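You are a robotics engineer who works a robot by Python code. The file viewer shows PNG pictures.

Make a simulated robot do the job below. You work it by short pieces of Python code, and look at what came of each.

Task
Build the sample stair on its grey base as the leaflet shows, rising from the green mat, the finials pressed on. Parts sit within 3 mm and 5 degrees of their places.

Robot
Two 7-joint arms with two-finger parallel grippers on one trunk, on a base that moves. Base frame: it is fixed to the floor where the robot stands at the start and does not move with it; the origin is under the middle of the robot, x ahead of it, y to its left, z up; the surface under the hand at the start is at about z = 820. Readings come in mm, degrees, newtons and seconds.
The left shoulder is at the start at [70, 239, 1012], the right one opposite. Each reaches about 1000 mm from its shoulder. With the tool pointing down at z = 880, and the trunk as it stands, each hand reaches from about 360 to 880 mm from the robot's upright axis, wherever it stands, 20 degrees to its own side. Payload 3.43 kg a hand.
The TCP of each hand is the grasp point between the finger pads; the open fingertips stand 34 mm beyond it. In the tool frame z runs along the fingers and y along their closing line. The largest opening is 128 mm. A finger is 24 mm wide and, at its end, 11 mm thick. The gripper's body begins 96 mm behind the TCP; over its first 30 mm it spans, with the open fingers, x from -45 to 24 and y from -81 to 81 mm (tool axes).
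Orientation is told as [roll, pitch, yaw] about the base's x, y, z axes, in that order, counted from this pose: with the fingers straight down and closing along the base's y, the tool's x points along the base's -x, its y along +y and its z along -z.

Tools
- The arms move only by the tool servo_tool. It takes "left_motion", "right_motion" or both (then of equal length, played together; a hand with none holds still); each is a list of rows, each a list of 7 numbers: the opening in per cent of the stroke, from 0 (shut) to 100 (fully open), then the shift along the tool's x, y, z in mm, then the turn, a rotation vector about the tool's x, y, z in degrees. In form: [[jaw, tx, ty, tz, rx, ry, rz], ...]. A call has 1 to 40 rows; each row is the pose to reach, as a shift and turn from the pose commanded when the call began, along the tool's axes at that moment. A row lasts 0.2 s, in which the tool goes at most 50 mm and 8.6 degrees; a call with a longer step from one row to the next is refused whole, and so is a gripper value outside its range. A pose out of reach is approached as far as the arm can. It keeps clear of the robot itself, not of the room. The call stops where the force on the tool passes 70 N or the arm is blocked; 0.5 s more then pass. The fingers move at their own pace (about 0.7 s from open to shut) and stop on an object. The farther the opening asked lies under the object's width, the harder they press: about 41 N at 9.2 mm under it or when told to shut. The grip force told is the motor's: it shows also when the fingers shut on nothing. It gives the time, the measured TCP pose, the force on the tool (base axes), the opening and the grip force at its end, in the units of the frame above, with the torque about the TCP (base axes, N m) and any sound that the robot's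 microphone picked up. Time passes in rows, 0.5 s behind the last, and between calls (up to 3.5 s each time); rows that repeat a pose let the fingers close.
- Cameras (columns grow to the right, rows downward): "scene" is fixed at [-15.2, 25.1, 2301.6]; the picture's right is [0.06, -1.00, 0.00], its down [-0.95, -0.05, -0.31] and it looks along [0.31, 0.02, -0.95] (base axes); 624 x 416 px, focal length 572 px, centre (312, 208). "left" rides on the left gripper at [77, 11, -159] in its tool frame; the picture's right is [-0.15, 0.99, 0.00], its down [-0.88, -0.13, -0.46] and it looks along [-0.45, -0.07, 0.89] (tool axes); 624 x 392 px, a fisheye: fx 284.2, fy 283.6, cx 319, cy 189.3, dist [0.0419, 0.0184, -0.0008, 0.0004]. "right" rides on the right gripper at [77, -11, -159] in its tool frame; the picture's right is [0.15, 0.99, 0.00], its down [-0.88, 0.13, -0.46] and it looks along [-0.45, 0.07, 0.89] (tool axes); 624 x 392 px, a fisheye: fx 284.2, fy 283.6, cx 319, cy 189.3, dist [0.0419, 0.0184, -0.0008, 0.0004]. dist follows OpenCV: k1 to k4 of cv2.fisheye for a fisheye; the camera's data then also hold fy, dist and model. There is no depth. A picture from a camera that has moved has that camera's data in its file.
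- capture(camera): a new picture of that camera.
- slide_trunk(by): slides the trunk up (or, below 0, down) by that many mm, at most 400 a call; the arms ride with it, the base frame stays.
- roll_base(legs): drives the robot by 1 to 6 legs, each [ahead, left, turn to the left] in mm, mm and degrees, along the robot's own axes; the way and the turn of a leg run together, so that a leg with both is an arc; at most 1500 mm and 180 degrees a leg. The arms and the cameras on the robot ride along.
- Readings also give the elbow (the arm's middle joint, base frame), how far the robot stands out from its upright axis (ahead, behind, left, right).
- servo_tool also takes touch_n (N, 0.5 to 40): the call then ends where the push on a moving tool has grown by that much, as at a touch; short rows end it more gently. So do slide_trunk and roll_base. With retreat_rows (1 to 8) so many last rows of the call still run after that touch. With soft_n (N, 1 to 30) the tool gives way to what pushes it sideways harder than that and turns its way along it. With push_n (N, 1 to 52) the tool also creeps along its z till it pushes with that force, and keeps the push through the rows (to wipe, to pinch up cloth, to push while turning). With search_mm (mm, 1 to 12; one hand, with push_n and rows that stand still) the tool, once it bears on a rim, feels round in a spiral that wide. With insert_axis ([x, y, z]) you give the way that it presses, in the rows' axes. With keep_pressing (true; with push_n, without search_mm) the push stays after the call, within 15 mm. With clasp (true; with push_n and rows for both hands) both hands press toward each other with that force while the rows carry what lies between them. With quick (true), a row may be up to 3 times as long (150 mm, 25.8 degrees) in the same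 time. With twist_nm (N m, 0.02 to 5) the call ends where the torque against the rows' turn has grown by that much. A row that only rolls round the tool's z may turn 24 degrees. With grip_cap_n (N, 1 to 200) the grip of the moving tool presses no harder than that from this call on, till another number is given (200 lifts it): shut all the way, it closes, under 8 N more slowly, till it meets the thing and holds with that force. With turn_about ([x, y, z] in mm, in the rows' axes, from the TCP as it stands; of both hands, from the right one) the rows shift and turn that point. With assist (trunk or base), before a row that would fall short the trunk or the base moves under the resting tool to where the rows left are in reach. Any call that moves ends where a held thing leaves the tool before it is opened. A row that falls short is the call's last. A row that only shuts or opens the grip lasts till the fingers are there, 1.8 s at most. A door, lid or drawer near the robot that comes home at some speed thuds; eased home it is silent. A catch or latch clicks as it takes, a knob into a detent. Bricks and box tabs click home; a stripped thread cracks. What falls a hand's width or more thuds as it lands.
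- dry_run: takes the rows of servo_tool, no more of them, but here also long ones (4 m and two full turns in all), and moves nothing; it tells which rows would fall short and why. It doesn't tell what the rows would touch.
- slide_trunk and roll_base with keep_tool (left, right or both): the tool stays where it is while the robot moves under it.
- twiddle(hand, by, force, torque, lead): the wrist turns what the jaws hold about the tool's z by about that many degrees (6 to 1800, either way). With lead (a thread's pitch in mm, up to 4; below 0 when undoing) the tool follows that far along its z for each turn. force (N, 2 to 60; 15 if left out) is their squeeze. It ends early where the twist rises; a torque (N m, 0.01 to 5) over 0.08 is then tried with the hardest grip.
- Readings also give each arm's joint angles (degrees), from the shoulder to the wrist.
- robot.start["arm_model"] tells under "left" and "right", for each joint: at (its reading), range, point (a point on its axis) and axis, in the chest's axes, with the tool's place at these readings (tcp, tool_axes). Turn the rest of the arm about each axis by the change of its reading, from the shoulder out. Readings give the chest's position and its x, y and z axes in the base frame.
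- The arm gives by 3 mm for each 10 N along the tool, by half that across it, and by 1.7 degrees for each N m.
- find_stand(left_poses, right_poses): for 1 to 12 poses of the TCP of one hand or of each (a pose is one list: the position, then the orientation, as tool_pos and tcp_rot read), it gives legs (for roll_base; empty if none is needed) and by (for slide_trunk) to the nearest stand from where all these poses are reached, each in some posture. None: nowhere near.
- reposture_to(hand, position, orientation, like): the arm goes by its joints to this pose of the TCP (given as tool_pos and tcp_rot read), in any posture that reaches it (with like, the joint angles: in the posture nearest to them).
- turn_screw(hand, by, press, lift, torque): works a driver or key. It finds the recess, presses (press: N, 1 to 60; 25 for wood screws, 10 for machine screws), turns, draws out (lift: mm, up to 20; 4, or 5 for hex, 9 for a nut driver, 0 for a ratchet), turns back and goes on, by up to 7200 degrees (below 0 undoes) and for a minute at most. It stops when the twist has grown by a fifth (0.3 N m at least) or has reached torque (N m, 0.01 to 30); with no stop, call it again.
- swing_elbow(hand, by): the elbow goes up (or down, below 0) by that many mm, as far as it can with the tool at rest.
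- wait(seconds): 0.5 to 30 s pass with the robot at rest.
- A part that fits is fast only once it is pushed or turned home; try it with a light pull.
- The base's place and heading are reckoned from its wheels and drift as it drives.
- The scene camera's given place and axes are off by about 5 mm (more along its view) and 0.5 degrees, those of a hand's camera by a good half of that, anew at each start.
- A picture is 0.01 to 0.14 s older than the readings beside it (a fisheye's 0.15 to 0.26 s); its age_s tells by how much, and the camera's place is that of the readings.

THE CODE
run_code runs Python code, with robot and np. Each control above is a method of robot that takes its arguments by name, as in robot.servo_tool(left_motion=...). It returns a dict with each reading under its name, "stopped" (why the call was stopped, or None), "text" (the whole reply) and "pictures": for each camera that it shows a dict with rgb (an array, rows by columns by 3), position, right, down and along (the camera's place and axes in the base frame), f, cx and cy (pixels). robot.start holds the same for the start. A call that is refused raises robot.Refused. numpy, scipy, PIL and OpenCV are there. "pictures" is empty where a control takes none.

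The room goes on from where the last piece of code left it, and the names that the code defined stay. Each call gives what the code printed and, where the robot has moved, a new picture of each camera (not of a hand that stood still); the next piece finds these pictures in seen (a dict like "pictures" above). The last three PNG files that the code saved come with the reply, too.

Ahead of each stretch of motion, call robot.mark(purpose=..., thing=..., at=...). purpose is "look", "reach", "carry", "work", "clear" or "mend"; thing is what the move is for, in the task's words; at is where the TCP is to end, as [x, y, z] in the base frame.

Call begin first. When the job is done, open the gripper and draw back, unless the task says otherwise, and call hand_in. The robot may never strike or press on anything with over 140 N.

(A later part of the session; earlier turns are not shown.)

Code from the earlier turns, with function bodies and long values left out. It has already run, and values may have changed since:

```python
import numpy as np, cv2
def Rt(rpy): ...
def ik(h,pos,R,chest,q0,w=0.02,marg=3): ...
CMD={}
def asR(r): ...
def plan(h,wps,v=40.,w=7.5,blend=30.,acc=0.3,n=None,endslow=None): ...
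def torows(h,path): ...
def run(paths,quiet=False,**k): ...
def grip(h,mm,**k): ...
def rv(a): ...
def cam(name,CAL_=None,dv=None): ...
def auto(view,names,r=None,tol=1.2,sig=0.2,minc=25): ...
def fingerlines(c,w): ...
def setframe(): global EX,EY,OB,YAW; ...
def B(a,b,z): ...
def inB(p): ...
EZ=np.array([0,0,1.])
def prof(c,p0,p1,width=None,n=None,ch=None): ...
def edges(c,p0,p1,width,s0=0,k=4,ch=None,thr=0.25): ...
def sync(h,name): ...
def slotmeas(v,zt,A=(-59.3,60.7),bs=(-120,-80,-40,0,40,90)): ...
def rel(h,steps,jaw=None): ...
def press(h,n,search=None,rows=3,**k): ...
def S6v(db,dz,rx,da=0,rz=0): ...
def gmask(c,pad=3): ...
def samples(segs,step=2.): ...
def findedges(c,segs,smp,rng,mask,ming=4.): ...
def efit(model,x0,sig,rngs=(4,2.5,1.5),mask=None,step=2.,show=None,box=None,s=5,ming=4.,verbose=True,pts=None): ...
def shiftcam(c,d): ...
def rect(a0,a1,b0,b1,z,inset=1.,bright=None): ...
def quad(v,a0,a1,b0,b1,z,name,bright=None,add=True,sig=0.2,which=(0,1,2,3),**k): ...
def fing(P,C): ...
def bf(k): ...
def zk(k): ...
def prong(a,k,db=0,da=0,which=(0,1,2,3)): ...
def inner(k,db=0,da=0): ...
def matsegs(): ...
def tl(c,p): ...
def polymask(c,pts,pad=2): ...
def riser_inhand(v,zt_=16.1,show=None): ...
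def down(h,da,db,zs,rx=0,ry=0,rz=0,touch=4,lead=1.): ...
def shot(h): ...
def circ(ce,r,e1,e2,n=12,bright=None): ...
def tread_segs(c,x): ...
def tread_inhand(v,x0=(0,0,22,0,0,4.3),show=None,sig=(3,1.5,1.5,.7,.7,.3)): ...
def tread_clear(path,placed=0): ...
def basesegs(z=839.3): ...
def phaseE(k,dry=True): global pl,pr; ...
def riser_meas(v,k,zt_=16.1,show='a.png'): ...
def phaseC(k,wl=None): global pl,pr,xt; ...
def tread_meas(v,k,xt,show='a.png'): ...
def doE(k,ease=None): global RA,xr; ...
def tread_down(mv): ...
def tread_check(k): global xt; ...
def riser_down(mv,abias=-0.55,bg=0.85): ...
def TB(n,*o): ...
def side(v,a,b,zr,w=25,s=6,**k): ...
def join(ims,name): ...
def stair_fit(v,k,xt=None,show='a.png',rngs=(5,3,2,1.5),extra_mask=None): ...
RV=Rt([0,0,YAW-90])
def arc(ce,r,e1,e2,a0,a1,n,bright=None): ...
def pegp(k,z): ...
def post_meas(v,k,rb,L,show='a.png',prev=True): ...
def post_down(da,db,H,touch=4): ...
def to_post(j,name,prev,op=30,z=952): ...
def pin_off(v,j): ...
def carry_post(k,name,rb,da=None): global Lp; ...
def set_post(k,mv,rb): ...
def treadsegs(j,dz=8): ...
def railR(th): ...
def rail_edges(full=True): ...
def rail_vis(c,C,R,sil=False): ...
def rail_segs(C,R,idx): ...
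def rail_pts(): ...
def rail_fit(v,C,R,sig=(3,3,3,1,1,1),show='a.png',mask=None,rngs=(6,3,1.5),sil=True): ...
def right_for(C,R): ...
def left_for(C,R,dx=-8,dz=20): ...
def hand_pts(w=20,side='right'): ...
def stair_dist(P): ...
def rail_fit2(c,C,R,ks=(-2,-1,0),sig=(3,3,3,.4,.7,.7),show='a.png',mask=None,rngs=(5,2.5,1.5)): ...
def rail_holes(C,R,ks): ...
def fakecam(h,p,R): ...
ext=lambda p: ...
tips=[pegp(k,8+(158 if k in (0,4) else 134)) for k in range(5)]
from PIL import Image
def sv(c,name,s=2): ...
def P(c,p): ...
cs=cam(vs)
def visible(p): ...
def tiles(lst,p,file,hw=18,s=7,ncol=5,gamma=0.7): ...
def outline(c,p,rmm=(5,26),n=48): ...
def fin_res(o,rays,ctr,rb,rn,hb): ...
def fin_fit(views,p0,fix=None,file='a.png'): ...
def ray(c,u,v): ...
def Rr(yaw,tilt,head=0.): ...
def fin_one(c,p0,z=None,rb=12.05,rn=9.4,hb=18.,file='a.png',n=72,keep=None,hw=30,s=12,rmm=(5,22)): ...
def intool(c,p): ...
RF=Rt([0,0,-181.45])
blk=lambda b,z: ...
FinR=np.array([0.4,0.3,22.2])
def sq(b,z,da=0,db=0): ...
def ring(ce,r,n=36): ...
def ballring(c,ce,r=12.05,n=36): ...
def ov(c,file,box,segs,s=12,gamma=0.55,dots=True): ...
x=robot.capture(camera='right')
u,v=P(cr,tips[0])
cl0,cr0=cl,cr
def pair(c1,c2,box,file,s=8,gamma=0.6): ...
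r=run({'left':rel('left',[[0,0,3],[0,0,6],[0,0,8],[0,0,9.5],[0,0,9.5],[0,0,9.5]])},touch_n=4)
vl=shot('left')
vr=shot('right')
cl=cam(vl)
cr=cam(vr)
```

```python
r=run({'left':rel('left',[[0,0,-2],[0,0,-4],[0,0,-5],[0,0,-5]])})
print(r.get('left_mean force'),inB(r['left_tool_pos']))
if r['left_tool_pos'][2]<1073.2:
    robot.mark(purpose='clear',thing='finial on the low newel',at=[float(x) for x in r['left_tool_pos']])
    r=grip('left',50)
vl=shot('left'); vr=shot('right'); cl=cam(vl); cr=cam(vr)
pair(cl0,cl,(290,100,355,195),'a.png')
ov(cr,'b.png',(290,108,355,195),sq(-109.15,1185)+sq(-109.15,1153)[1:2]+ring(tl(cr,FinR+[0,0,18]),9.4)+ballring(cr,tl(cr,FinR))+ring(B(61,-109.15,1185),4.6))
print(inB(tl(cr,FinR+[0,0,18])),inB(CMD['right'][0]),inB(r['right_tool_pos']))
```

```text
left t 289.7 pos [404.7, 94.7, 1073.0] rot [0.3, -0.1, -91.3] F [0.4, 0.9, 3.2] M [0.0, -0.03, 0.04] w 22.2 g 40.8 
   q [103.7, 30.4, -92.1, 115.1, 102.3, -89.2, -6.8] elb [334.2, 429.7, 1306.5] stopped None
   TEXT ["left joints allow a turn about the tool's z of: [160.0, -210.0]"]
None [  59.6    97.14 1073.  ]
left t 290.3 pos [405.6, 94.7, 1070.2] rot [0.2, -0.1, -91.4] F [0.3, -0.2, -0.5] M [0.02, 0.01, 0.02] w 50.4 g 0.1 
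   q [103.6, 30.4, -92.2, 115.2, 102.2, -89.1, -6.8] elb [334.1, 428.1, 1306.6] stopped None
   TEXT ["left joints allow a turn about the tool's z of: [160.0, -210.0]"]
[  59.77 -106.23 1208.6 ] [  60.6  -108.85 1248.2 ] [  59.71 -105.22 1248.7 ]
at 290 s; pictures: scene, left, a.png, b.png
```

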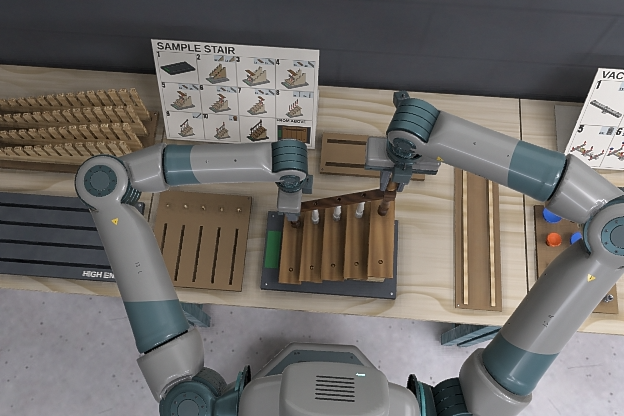

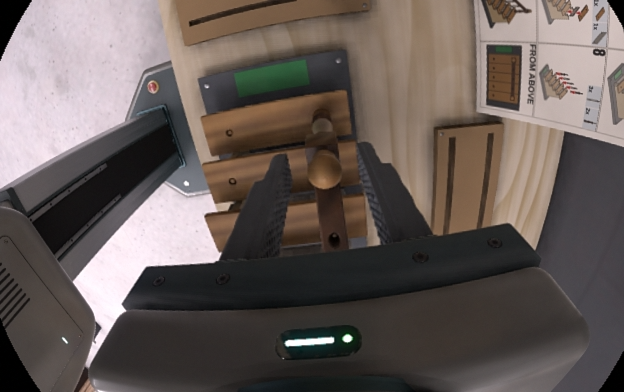

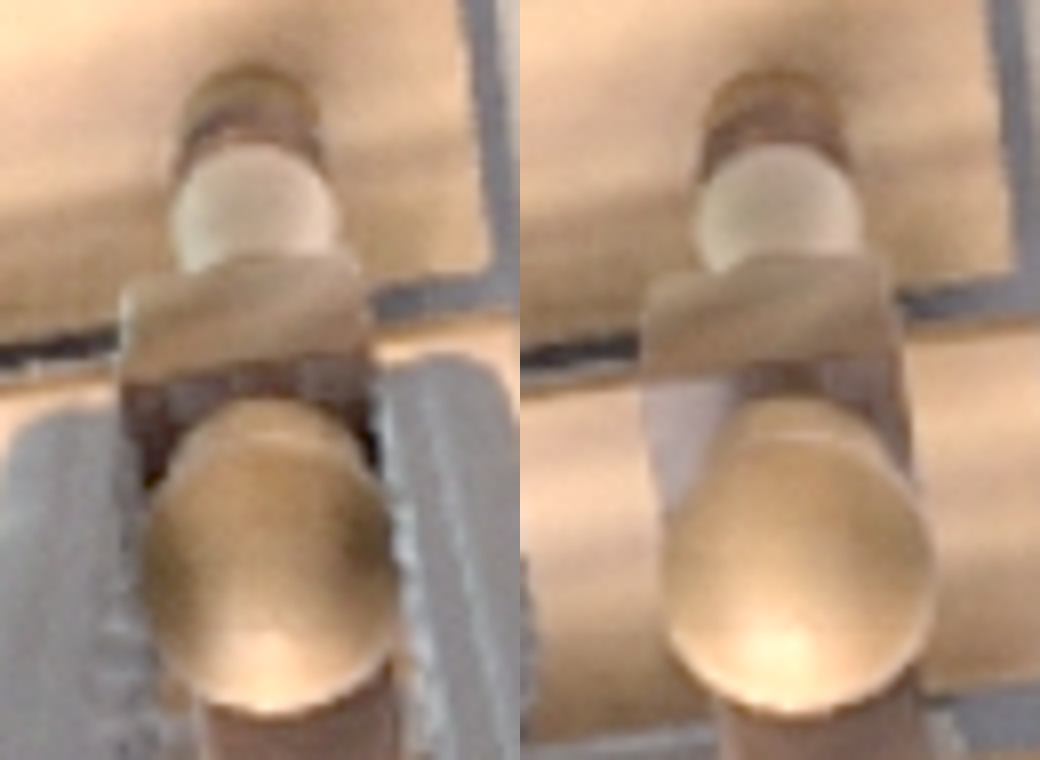

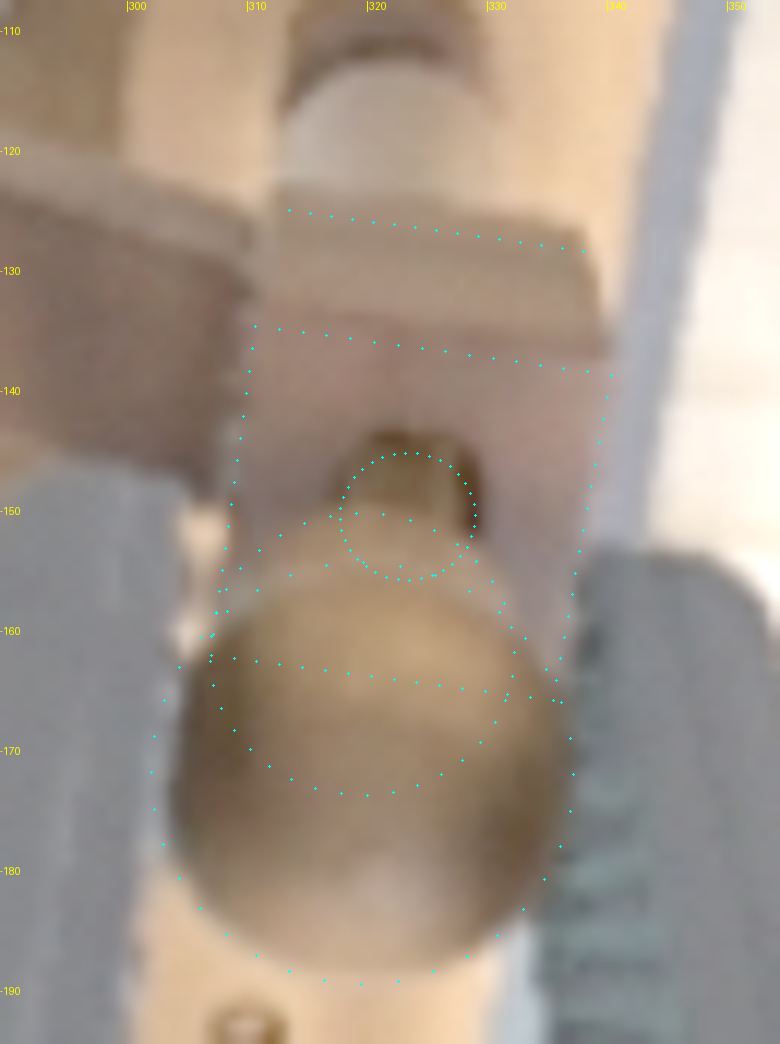

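```python
keys=[B(61,-109.15,1203),B(61,-109.15,1040),B(61,98.85,1050),B(61,98.85,888),B(-60,100,886),B(-60,-130,1038)]
for pos,rot in [(B(0,240,1200),rv(EZ*25)@rv(EX*-35)@RV),(B(-20,230,1190),rv(EZ*30)@rv(EX*-42)@RV),(B(-40,210,1190),rv(EZ*35)@rv(EX*-45)@RV)]:
    c=fakecam('left',pos,rot); print(inB(np.array(c['position'])).round(0),rot[:,2].round(2),[P(c,k).round(0).tolist() for k in keys])
    pl=plan('left',[(CMD['left'][0]+EZ*50+EY*10,RV,50),(pos,rot,60)],v=36,blend=30)
    d=robot.dry_run(left_motion=torows('left',pl)); print(len(pl),d['text'][:200], ik('left',pos,rot,np.array(r['chest position']),np.array(r['left_joint angles'])))
```

```text
[ -55.  385. 1286.] [ 0.23 -0.53 -0.82] [[291.0, 284.0], [287.0, 202.0], [320.0, 142.0], [312.0, 68.0], [241.0, 55.0], [225.0, 201.0]]
10 every row is in reach (array([108.74,  70.49, -79.37, 128.84, 115.96, -72.53,  -3.77]), np.float64(0.004612408219224614))
[ -92.  377. 1257.] [ 0.32 -0.59 -0.74] [[285.0, 267.0], [280.0, 182.0], [325.0, 128.0], [314.0, 47.0], [240.0, 30.0], [216.0, 181.0]]
11 every row is in reach (array([108.29,  75.91, -80.41, 136.8 , 111.53, -62.97,   3.27]), np.float64(0.0060586231556911145))
[-127.  353. 1248.] [ 0.39 -0.59 -0.71] [[282.0, 257.0], [276.0, 170.0], [334.0, 117.0], [321.0, 34.0], [248.0, 9.0], [210.0, 167.0]]
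11 every row is in reach (array([121.96,  75.96, -94.22, 141.  , 108.96, -56.75,  11.7 ]), np.float64(13.27628718624114))
at 290 s; pictures: scene
```

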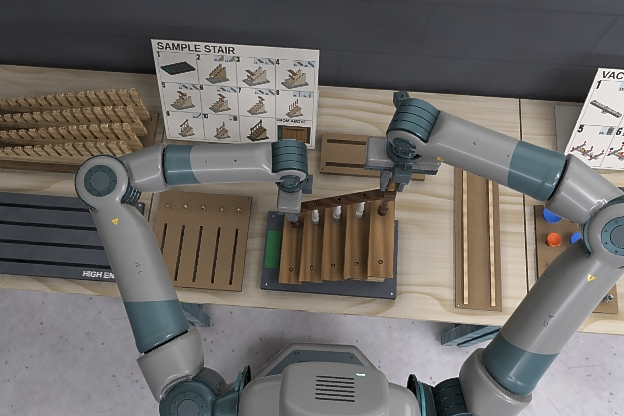

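```python
pos,rot=B(-5,235,1195),rv(EZ*22)@rv(EX*-48)@RV
c=fakecam('left',pos,rot); print([P(c,k).round(0).tolist() for k in keys])
pl=plan('left',[(CMD['left'][0]+EZ*55+EY*10,RV,52),(pos,rot,72)],v=36,blend=25)
for j,p,R_ in pl: print(round(j*1.28),inB(p).round(0),round(np.degrees(np.arccos(-R_[2,2]))),end='; ')
n=len(pl); ss=np.linspace(0,1,n+1)[1:]
pr=rel('right',[list(EX*1.8*min(1,2*s)+EY*-2.3*min(1,2*s)-EZ*6.5*s) for s in ss])
d=robot.dry_run(left_motion=torows('left',pl),right_motion=torows('right',pr)); print(d['text'][:200])
if 'every row' in d['text']:
    robot.mark(purpose='clear',thing='finial on the low newel',at=[float(x) for x in pos])
    r=run({'left':pl,'right':pr})
    vl=shot('left'); vr=shot('right'); cl=cam(vl); cr=cam(vr)
    ov(cr,'b.png',(290,108,355,195),sq(-109.15,1184)+sq(-109.15,1152)[1:2]+ring(tl(cr,FinR+[0,0,18]),9.4)+ballring(cr,tl(cr,FinR))+ring(B(61,-109.15,1184),4.6))
    print(inB(tl(cr,FinR+[0,0,18])))
    u,v=P(cl,tips[4]); ov(cl,'a.png',(int(u)-25,int(v)-35,int(u)+25,int(v)+30),[],s=16)
```

```text
[[301.0, 243.0], [293.0, 160.0], [326.0, 107.0], [314.0, 23.0], [236.0, 14.0], [231.0, 163.0]]
50 [  60.  100. 1094.] 0; 51 [  60.  105. 1120.] 0; 53 [  55.  117. 1140.] 4; 56 [  46.  134. 1149.] 10; 59 [  37.  151. 1157.] 17; 62 [  29.  169. 1165.] 23; 64 [  20.  186. 1173.] 30; 67 [  11.  204. 1181.] 36; 70 [   3.  219. 1188.] 42; 71 [  -2.  230. 1193.] 46; 72 [  -5.  235. 1195.] 48; every row is in reach
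left t 293.9 pos [343.7, 234.5, 1183.6] rot [-0.4, -48.1, -69.1] F [-0.2, 0.2, 0.2] M [-0.02, 0.02, -0.01] w 71.3 g 0.1 
   q [97.5, 77.6, -73.3, 132.2, 118.2, -59.4, -13.3] elb [82.0, 652.4, 1239.9] stopped None
right t 293.9 pos [399.5, -112.8, 1242.1] rot [-0.1, -0.1, 178.3] F [0.1, -0.3, -0.6] M [0.03, -0.03, -0.02] w 22.4 g 41.4 
   q [134.2, 28.5, -108.1, 104.0, -51.8, 86.6, 69.7] elb [246.9, -418.3, 1480.6] stopped None
   TEXT ["left joints allow a turn about the tool's z of: [160.0, -190.0]", "right joints allow a turn about the tool's z of: [130.0, -250.0]"]
[  60.49 -110.52 1201.97]
at 294 s; pictures: scene, right, left, b.png, a.png
```

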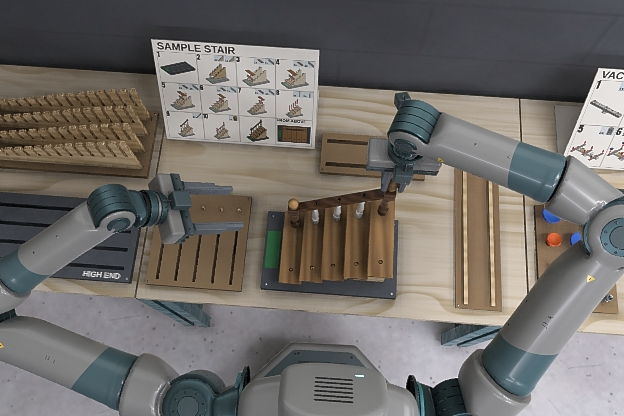

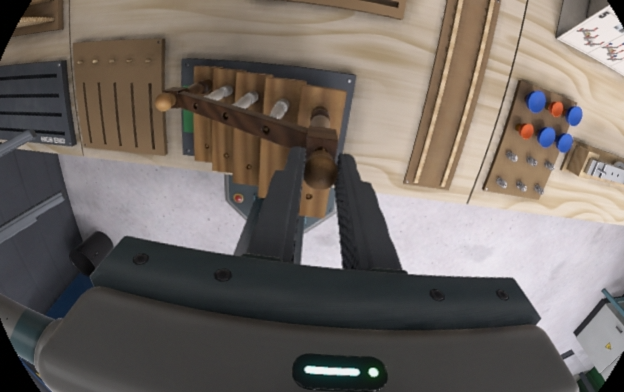

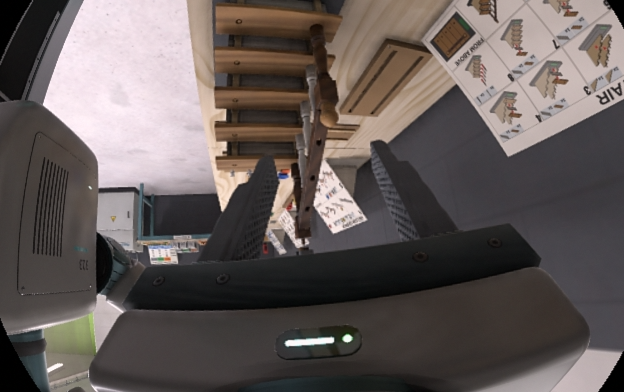

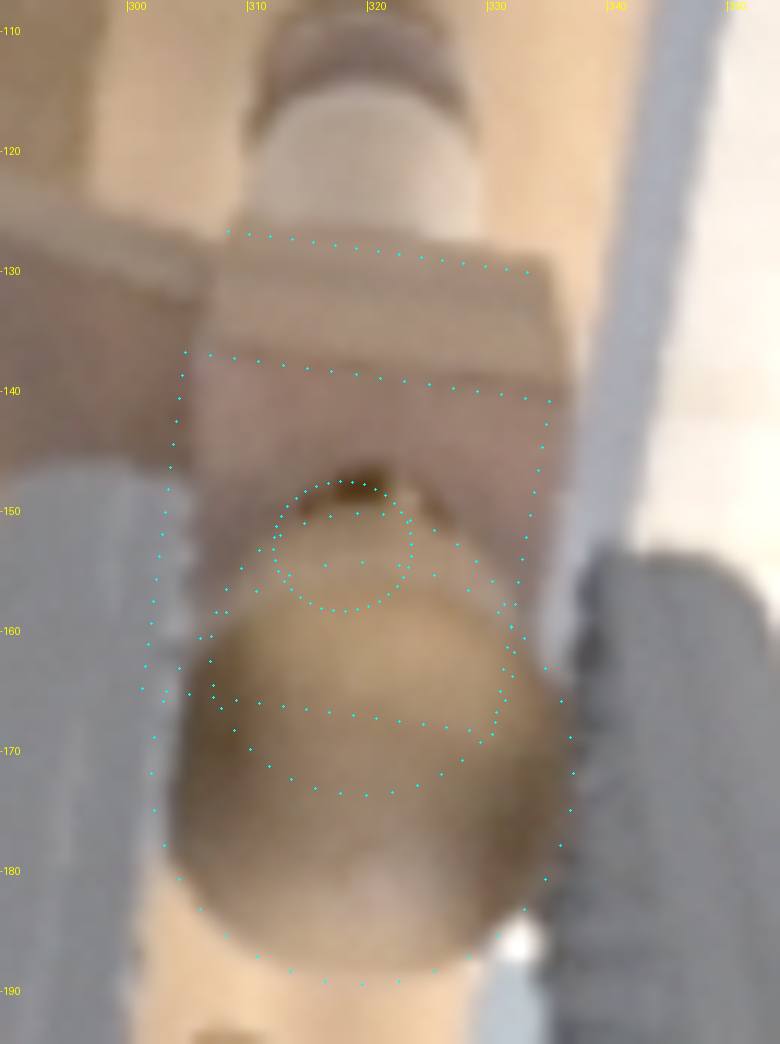

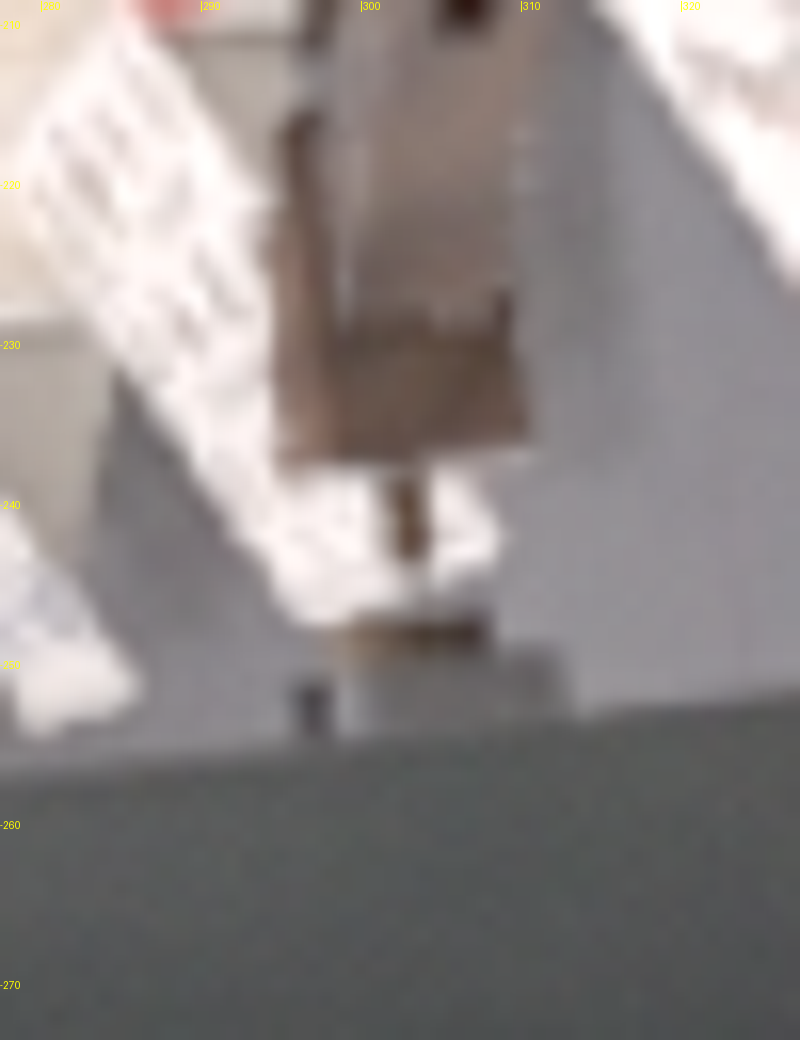

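```python
robot.mark(purpose='work',thing='finial on the top newel',at=[float(x) for x in B(61,-110,1224)])
r=down('right',0.4,0.2,[3,6,9,12,15,18,20,22],touch=6,lead=1.)
vl=shot('left'); vr=shot('right'); cl=cam(vl); cr=cam(vr)
ov(cr,'b.png',(290,108,355,195),ring(tl(cr,FinR+[0,0,18]),9.4)+ballring(cr,tl(cr,FinR)))
print(inB(tl(cr,FinR+[0,0,18])))
ov(cl,'a.png',(278,208,328,262),[],s=16)
```

```text
right t 296.2 [  61.42 -109.68 1226.7 ] [-0.1, -0.2, 178.3] F [-0.4, -1.3, 0.7] M [-0.01, 0.01, 0.0] w 22.4 stopped in row 9 (right hand): the force on the tool changed []
[  61.28 -109.54 1186.04]
at 296 s; pictures: scene, right, b.png, a.png
```

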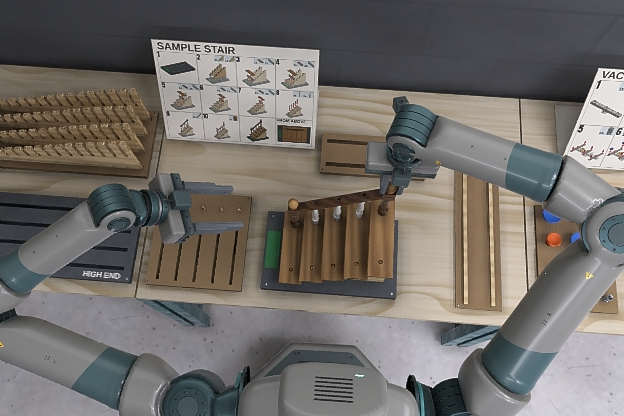

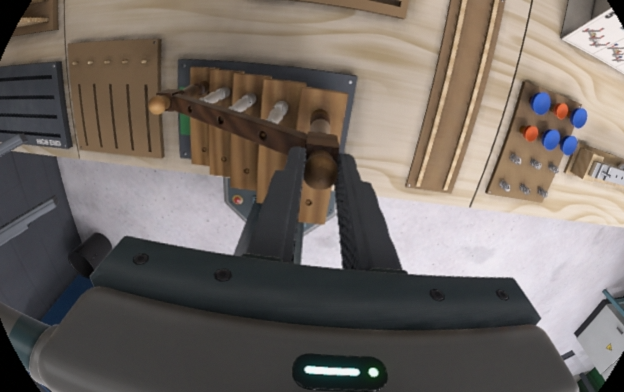

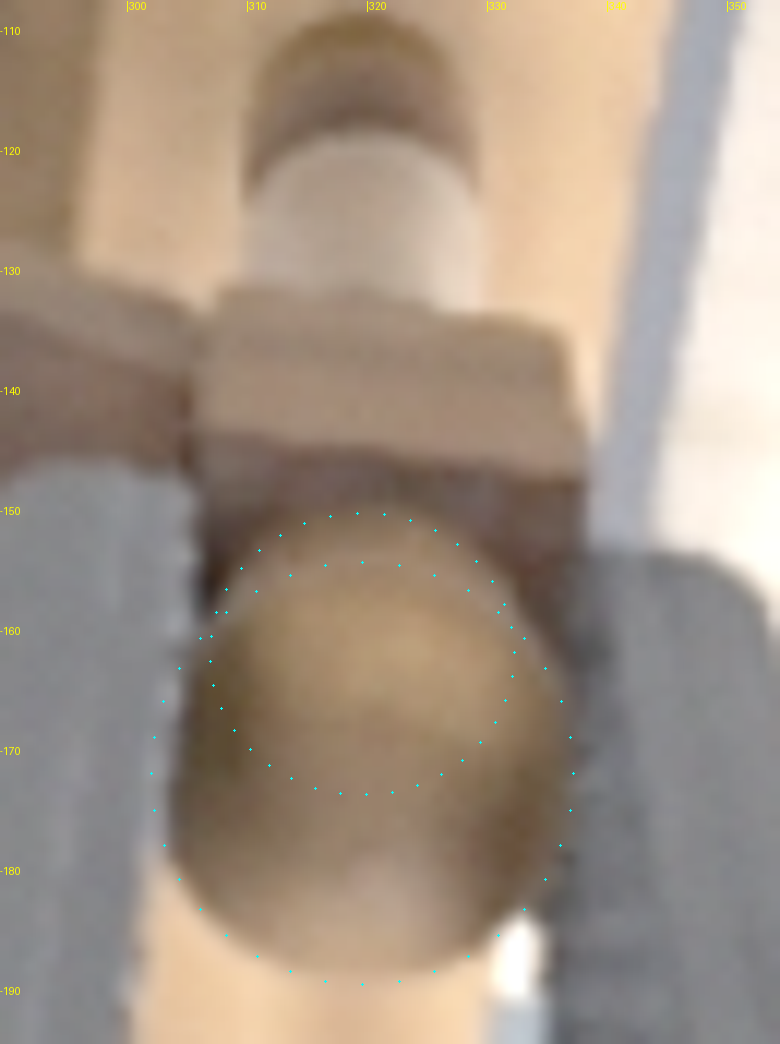

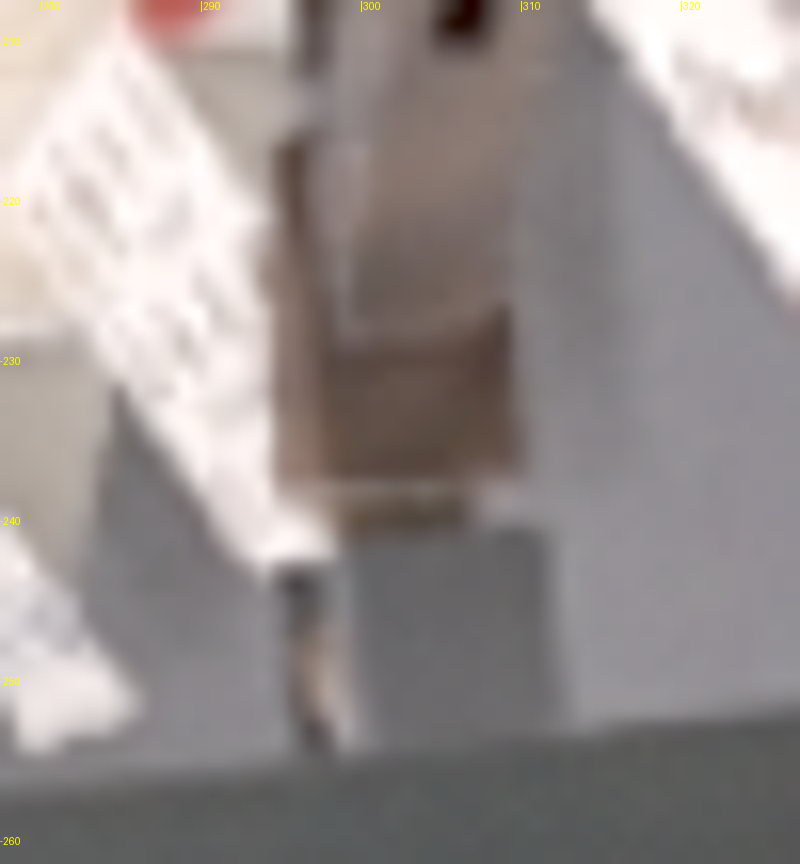

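```python
r=press('right',25,rows=6); print(inB(r['right_tool_pos']),r.get('right_mean force'))
vl=shot('left'); vr=shot('right'); cl0=cam(vl); cr0=cam(vr)
pair(cl,cl0,(285,215,320,258),'a.png',s=16)
pair(cr,cr0,(290,100,355,195),'b.png')
```

```text
right t 297.6 pos [400.8, -111.9, 1226.5] rot [0.1, 0.2, 178.2] F [0.1, -2.1, 24.8] M [-0.12, 0.08, 0.04] w 22.4 g 41.1 
   q [132.9, 28.7, -108.4, 105.5, -53.5, 85.0, 70.7] elb [253.3, -417.9, 1471.8] stopped None
   TEXT ["right joints allow a turn about the tool's z of: [130.0, -250.0]"]
[  60.91 -109.49 1226.5 ] [0.19, -0.89, 19.36]
at 298 s; pictures: scene, a.png, b.png
```

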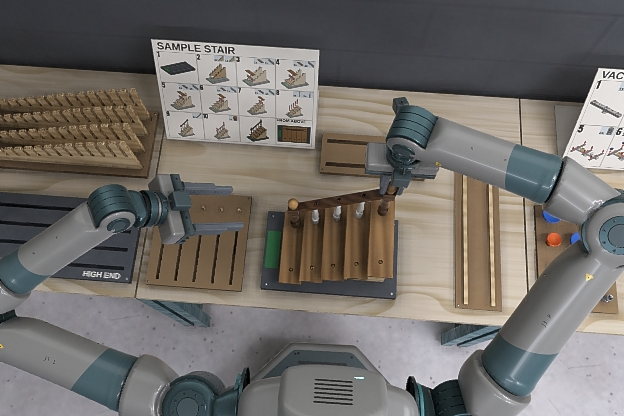

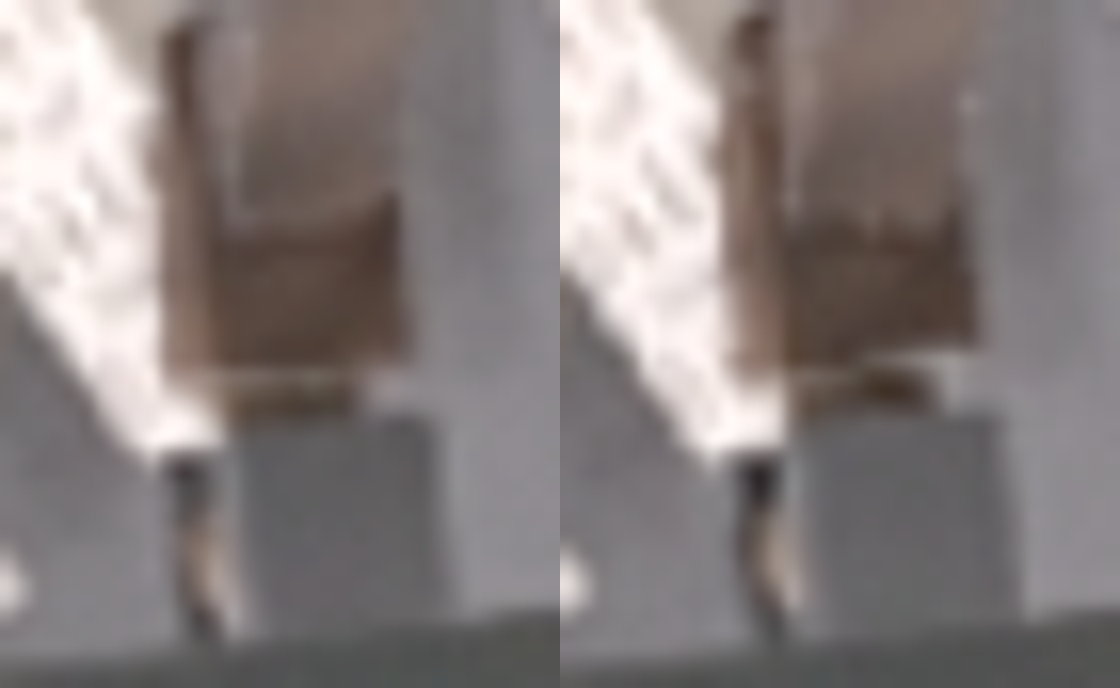

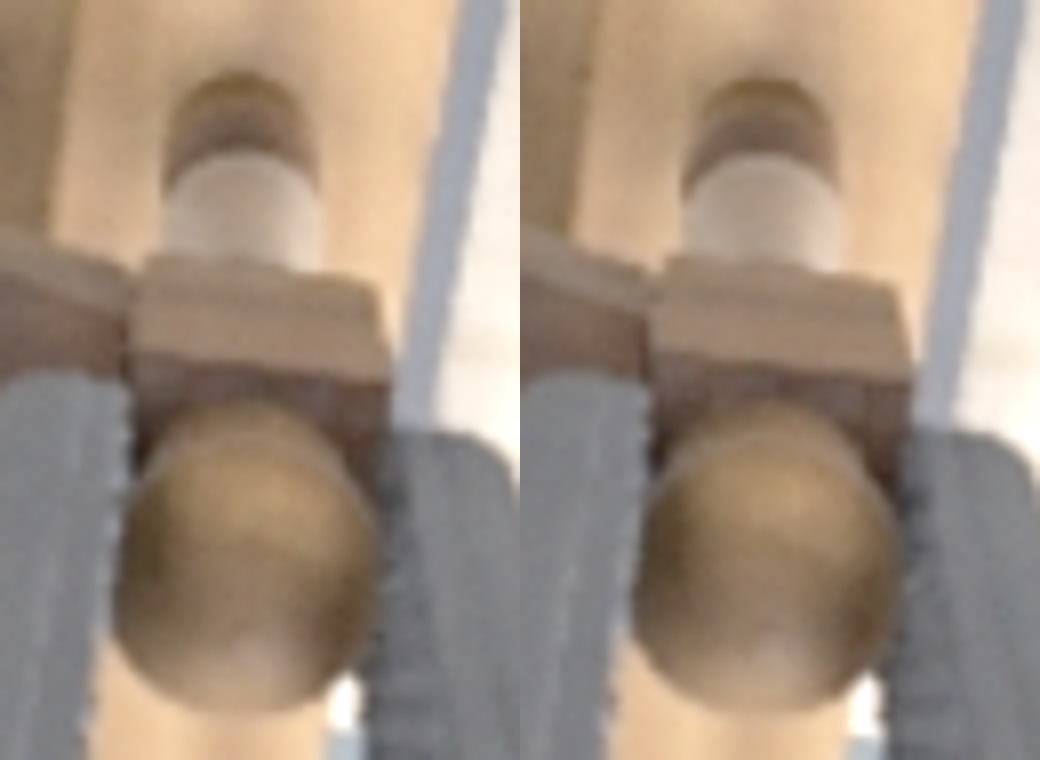

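```python
r=run({'right':rel('right',[[0,0,z] for z in (4,8,11,13,14.5,14.5,14.5)])},touch_n=4)
print(r.get('right_mean force'),inB(r['right_tool_pos']))
vl=shot('left'); vr=shot('right'); cl=cam(vl); cr=cam(vr)
pair(cl0,cl,(280,150,325,258),'a.png',s=10)
pair(cr0,cr,(290,100,355,195),'b.png')
```

```text
right t 299.2 pos [400.6, -112.2, 1230.0] rot [-0.2, -0.1, 178.3] F [-0.1, 0.8, -1.6] M [0.03, 0.01, 0.0] w 22.4 g 40.9 
   q [133.1, 28.9, -108.1, 105.3, -53.0, 85.5, 70.5] elb [249.7, -418.1, 1473.9] stopped None
   TEXT ["right joints allow a turn about the tool's z of: [130.0, -250.0]"]
[0.16, 0.89, -1.53] [  60.72 -109.8  1230.  ]
at 299 s; pictures: scene, right, a.png, b.png
```

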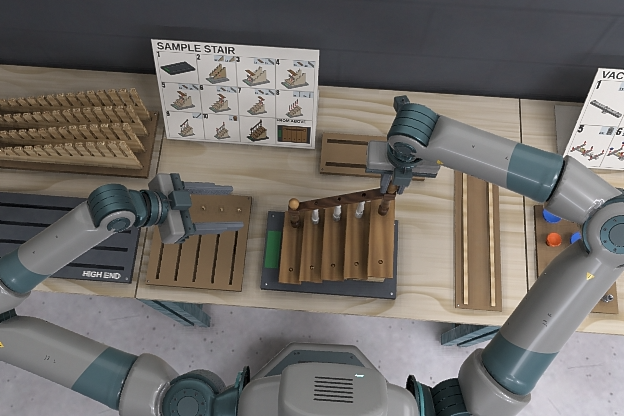

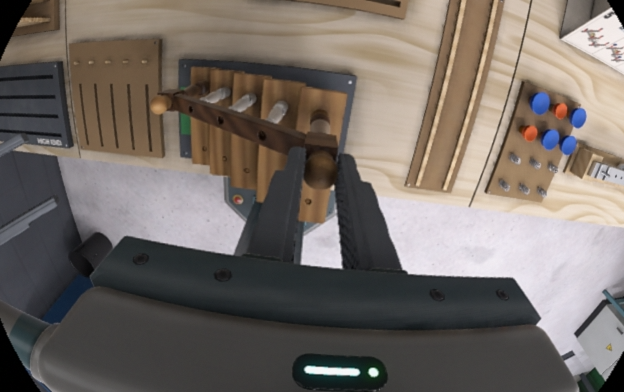

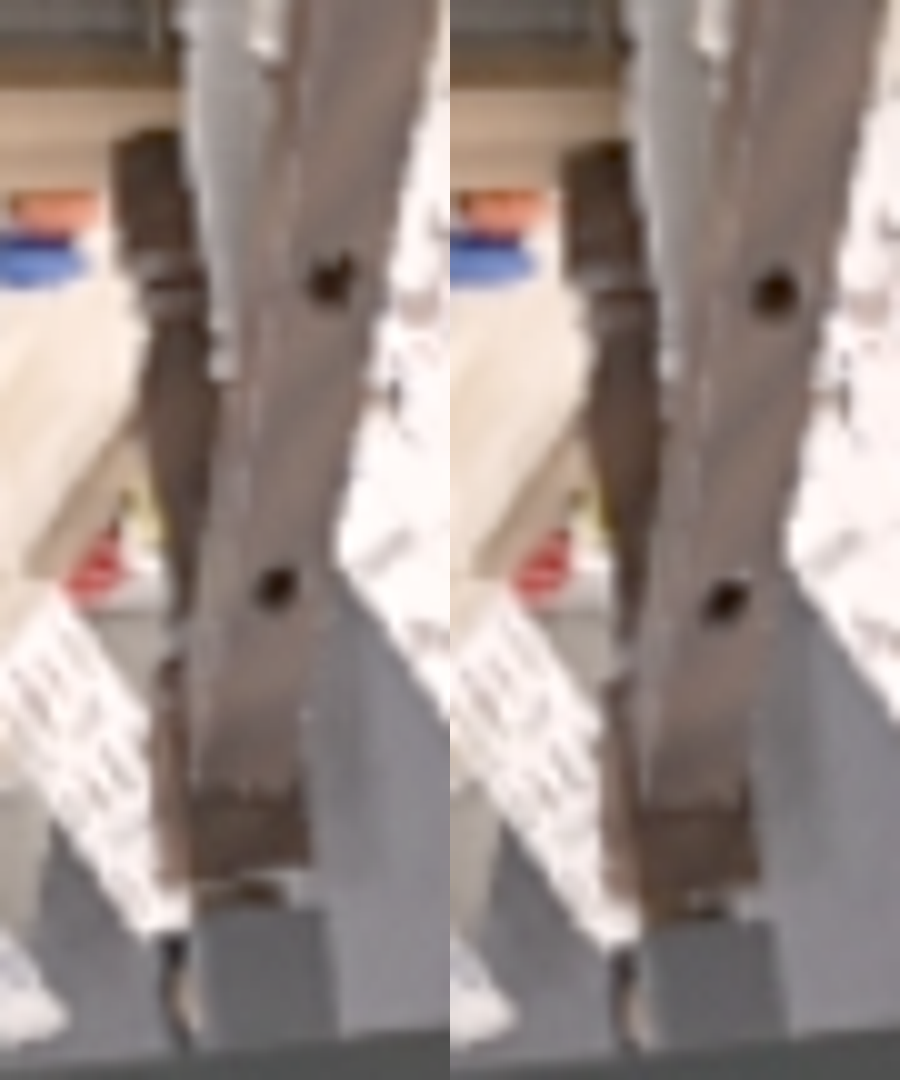

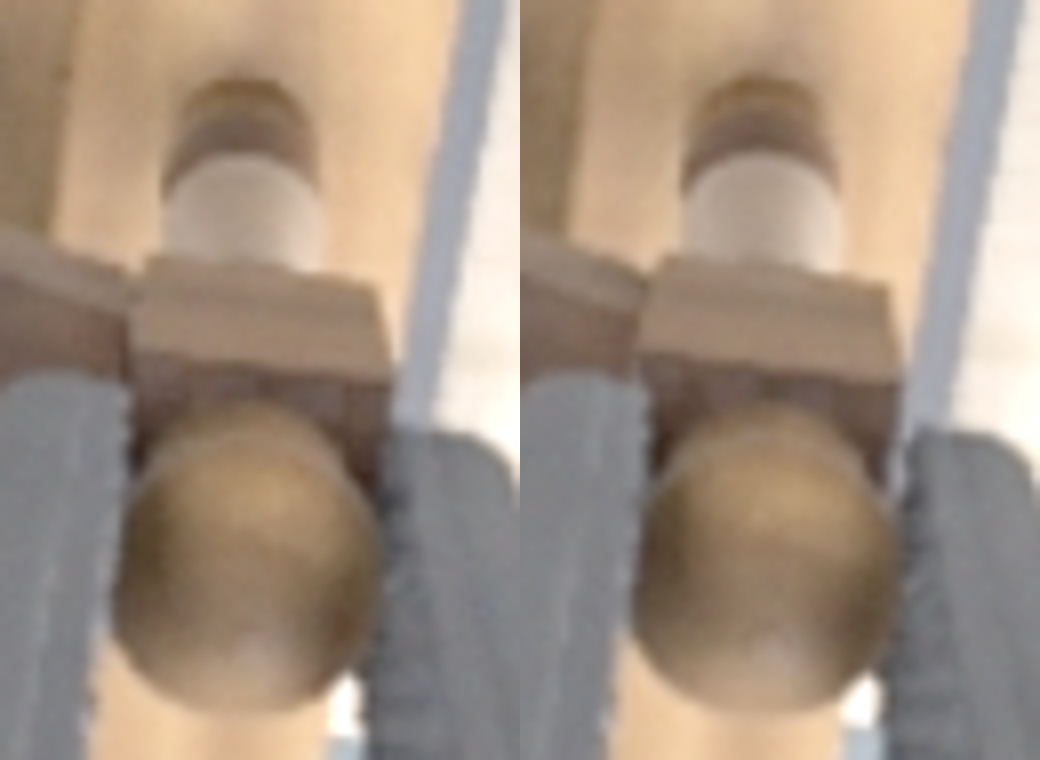

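```python
r=run({'right':rel('right',[[0,0,-2.5],[0,0,-4.5],[0,0,-6],[0,0,-6]])})
print(inB(r['right_tool_pos']),r['right_force'])
if r['right_tool_pos'][2]<1227.8 and r['right_force'][2]>1:
    pos=np.array([530.,-275,1225]); rot=Rt([-38,0,-158])
    robot.mark(purpose='clear',thing='finial on the top newel',at=[float(x) for x in pos])
    r=grip('right',52)
    pr=plan('right',[(CMD['right'][0]+EZ*55,RF,54),(B(120,-190,1285),None,64),(pos,rot,72)],v=36,blend=25)
    pr=plan('right',[(CMD['right'][0]+EZ*58,RF,54),(pos+EZ*10,rot,72)],v=36,blend=25)
    for j,p,R_ in pr: print(round(j*1.28),inB(p).round(0),round(np.degrees(np.arccos(-R_[2,2]))),'tip',inB(p+R_[:,2]*34).round(0),end='; ')
    d=robot.dry_run(right_motion=torows('right',pr)); print(d['text'][:200])
```

```text
right t 300.1 pos [400.5, -110.6, 1225.7] rot [-0.1, 0.0, 178.3] F [1.3, 0.2, 4.8] M [-0.02, -0.04, -0.02] w 22.4 g 41.0 
   q [132.9, 28.9, -108.2, 105.7, -53.4, 85.1, 70.8] elb [251.6, -418.7, 1471.3] stopped None
   TEXT ["right joints allow a turn about the tool's z of: [130.0, -250.0]"]
[  60.58 -108.2  1225.7 ] [1.3, 0.2, 4.8]
right t 301.2 pos [401.0, -110.3, 1225.5] rot [0.0, -0.2, 178.2] F [0.5, 0.1, -0.5] M [0.01, 0.04, 0.0] w 52.3 g 0.0 
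   q [132.8, 28.8, -108.2, 105.6, -53.3, 85.3, 70.8] elb [253.6, -416.3, 1472.4] stopped None
   TEXT ["right joints allow a turn about the tool's z of: [130.0, -250.0]"]
52 [  61. -109. 1248.] 0 tip [  61. -110. 1214.]; 53 [  61. -110. 1274.] 0 tip [  61. -110. 1240.]; 55 [  72. -123. 1287.] 3 tip [  71. -121. 1253.]; 58 [  92. -147. 1279.] 9 tip [  91. -142. 1246.]; 61 [ 114. -173. 1270.] 15 tip [ 111. -164. 1237.]; 64 [ 135. -198. 1261.] 21 tip [ 131. -186. 1229.]; 67 [ 156. -224. 1252.] 27 tip [ 151. -209. 1221.]; 69 [ 175. -246. 1243.] 33 tip [ 168. -229. 1215.]; 71 [ 188. -262. 1238.] 36 tip [ 180. -243. 1210.]; 72 [ 194. -269. 1235.] 38 tip [ 186. -250. 1208.]; every row is in reach
at 301 s; pictures: scene, right
```

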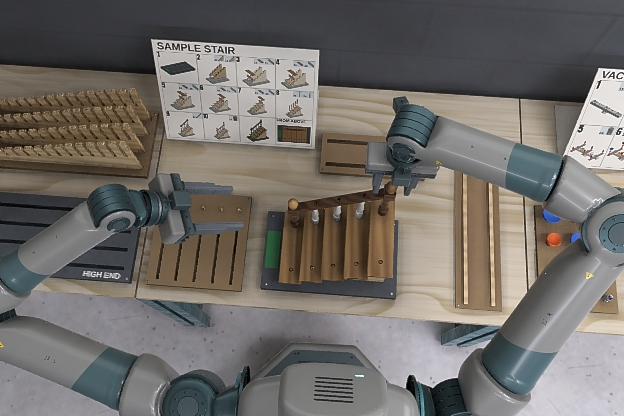

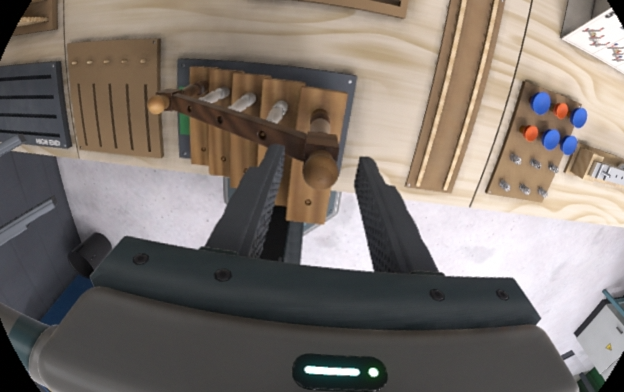

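```python
r=run({'right':pr})
vl=shot('left'); vr=shot('right'); cl=cam(vl); cr=cam(vr)
ov(cr,'a.png',(130,30,400,270),[],s=4,gamma=0.7)
ov(cl,'b.png',(200,0,370,262),[],s=4,gamma=0.7)
sc=robot.capture(camera='scene')['pictures']['scene']; cs2=dict(cs); cs2['rgb']=sc['rgb']
ov(cs2,'c.png',(250,165,415,305),[],s=7,gamma=0.8)
```

```text
right t 304.4 pos [529.1, -276.1, 1222.4] rot [-38.2, -0.2, -158.0] F [-0.1, -0.2, -0.4] M [-0.03, 0.03, 0.0] w 72.3 g 0.1 
   q [111.0, 44.1, -96.7, 67.8, -40.3, 99.1, 9.7] elb [266.9, -513.6, 1329.8] stopped None
   TEXT ["right joints allow a turn about the tool's z of: [180.0, -190.0]"]
at 304 s; pictures: scene, right, a.png, b.png, c.png
```

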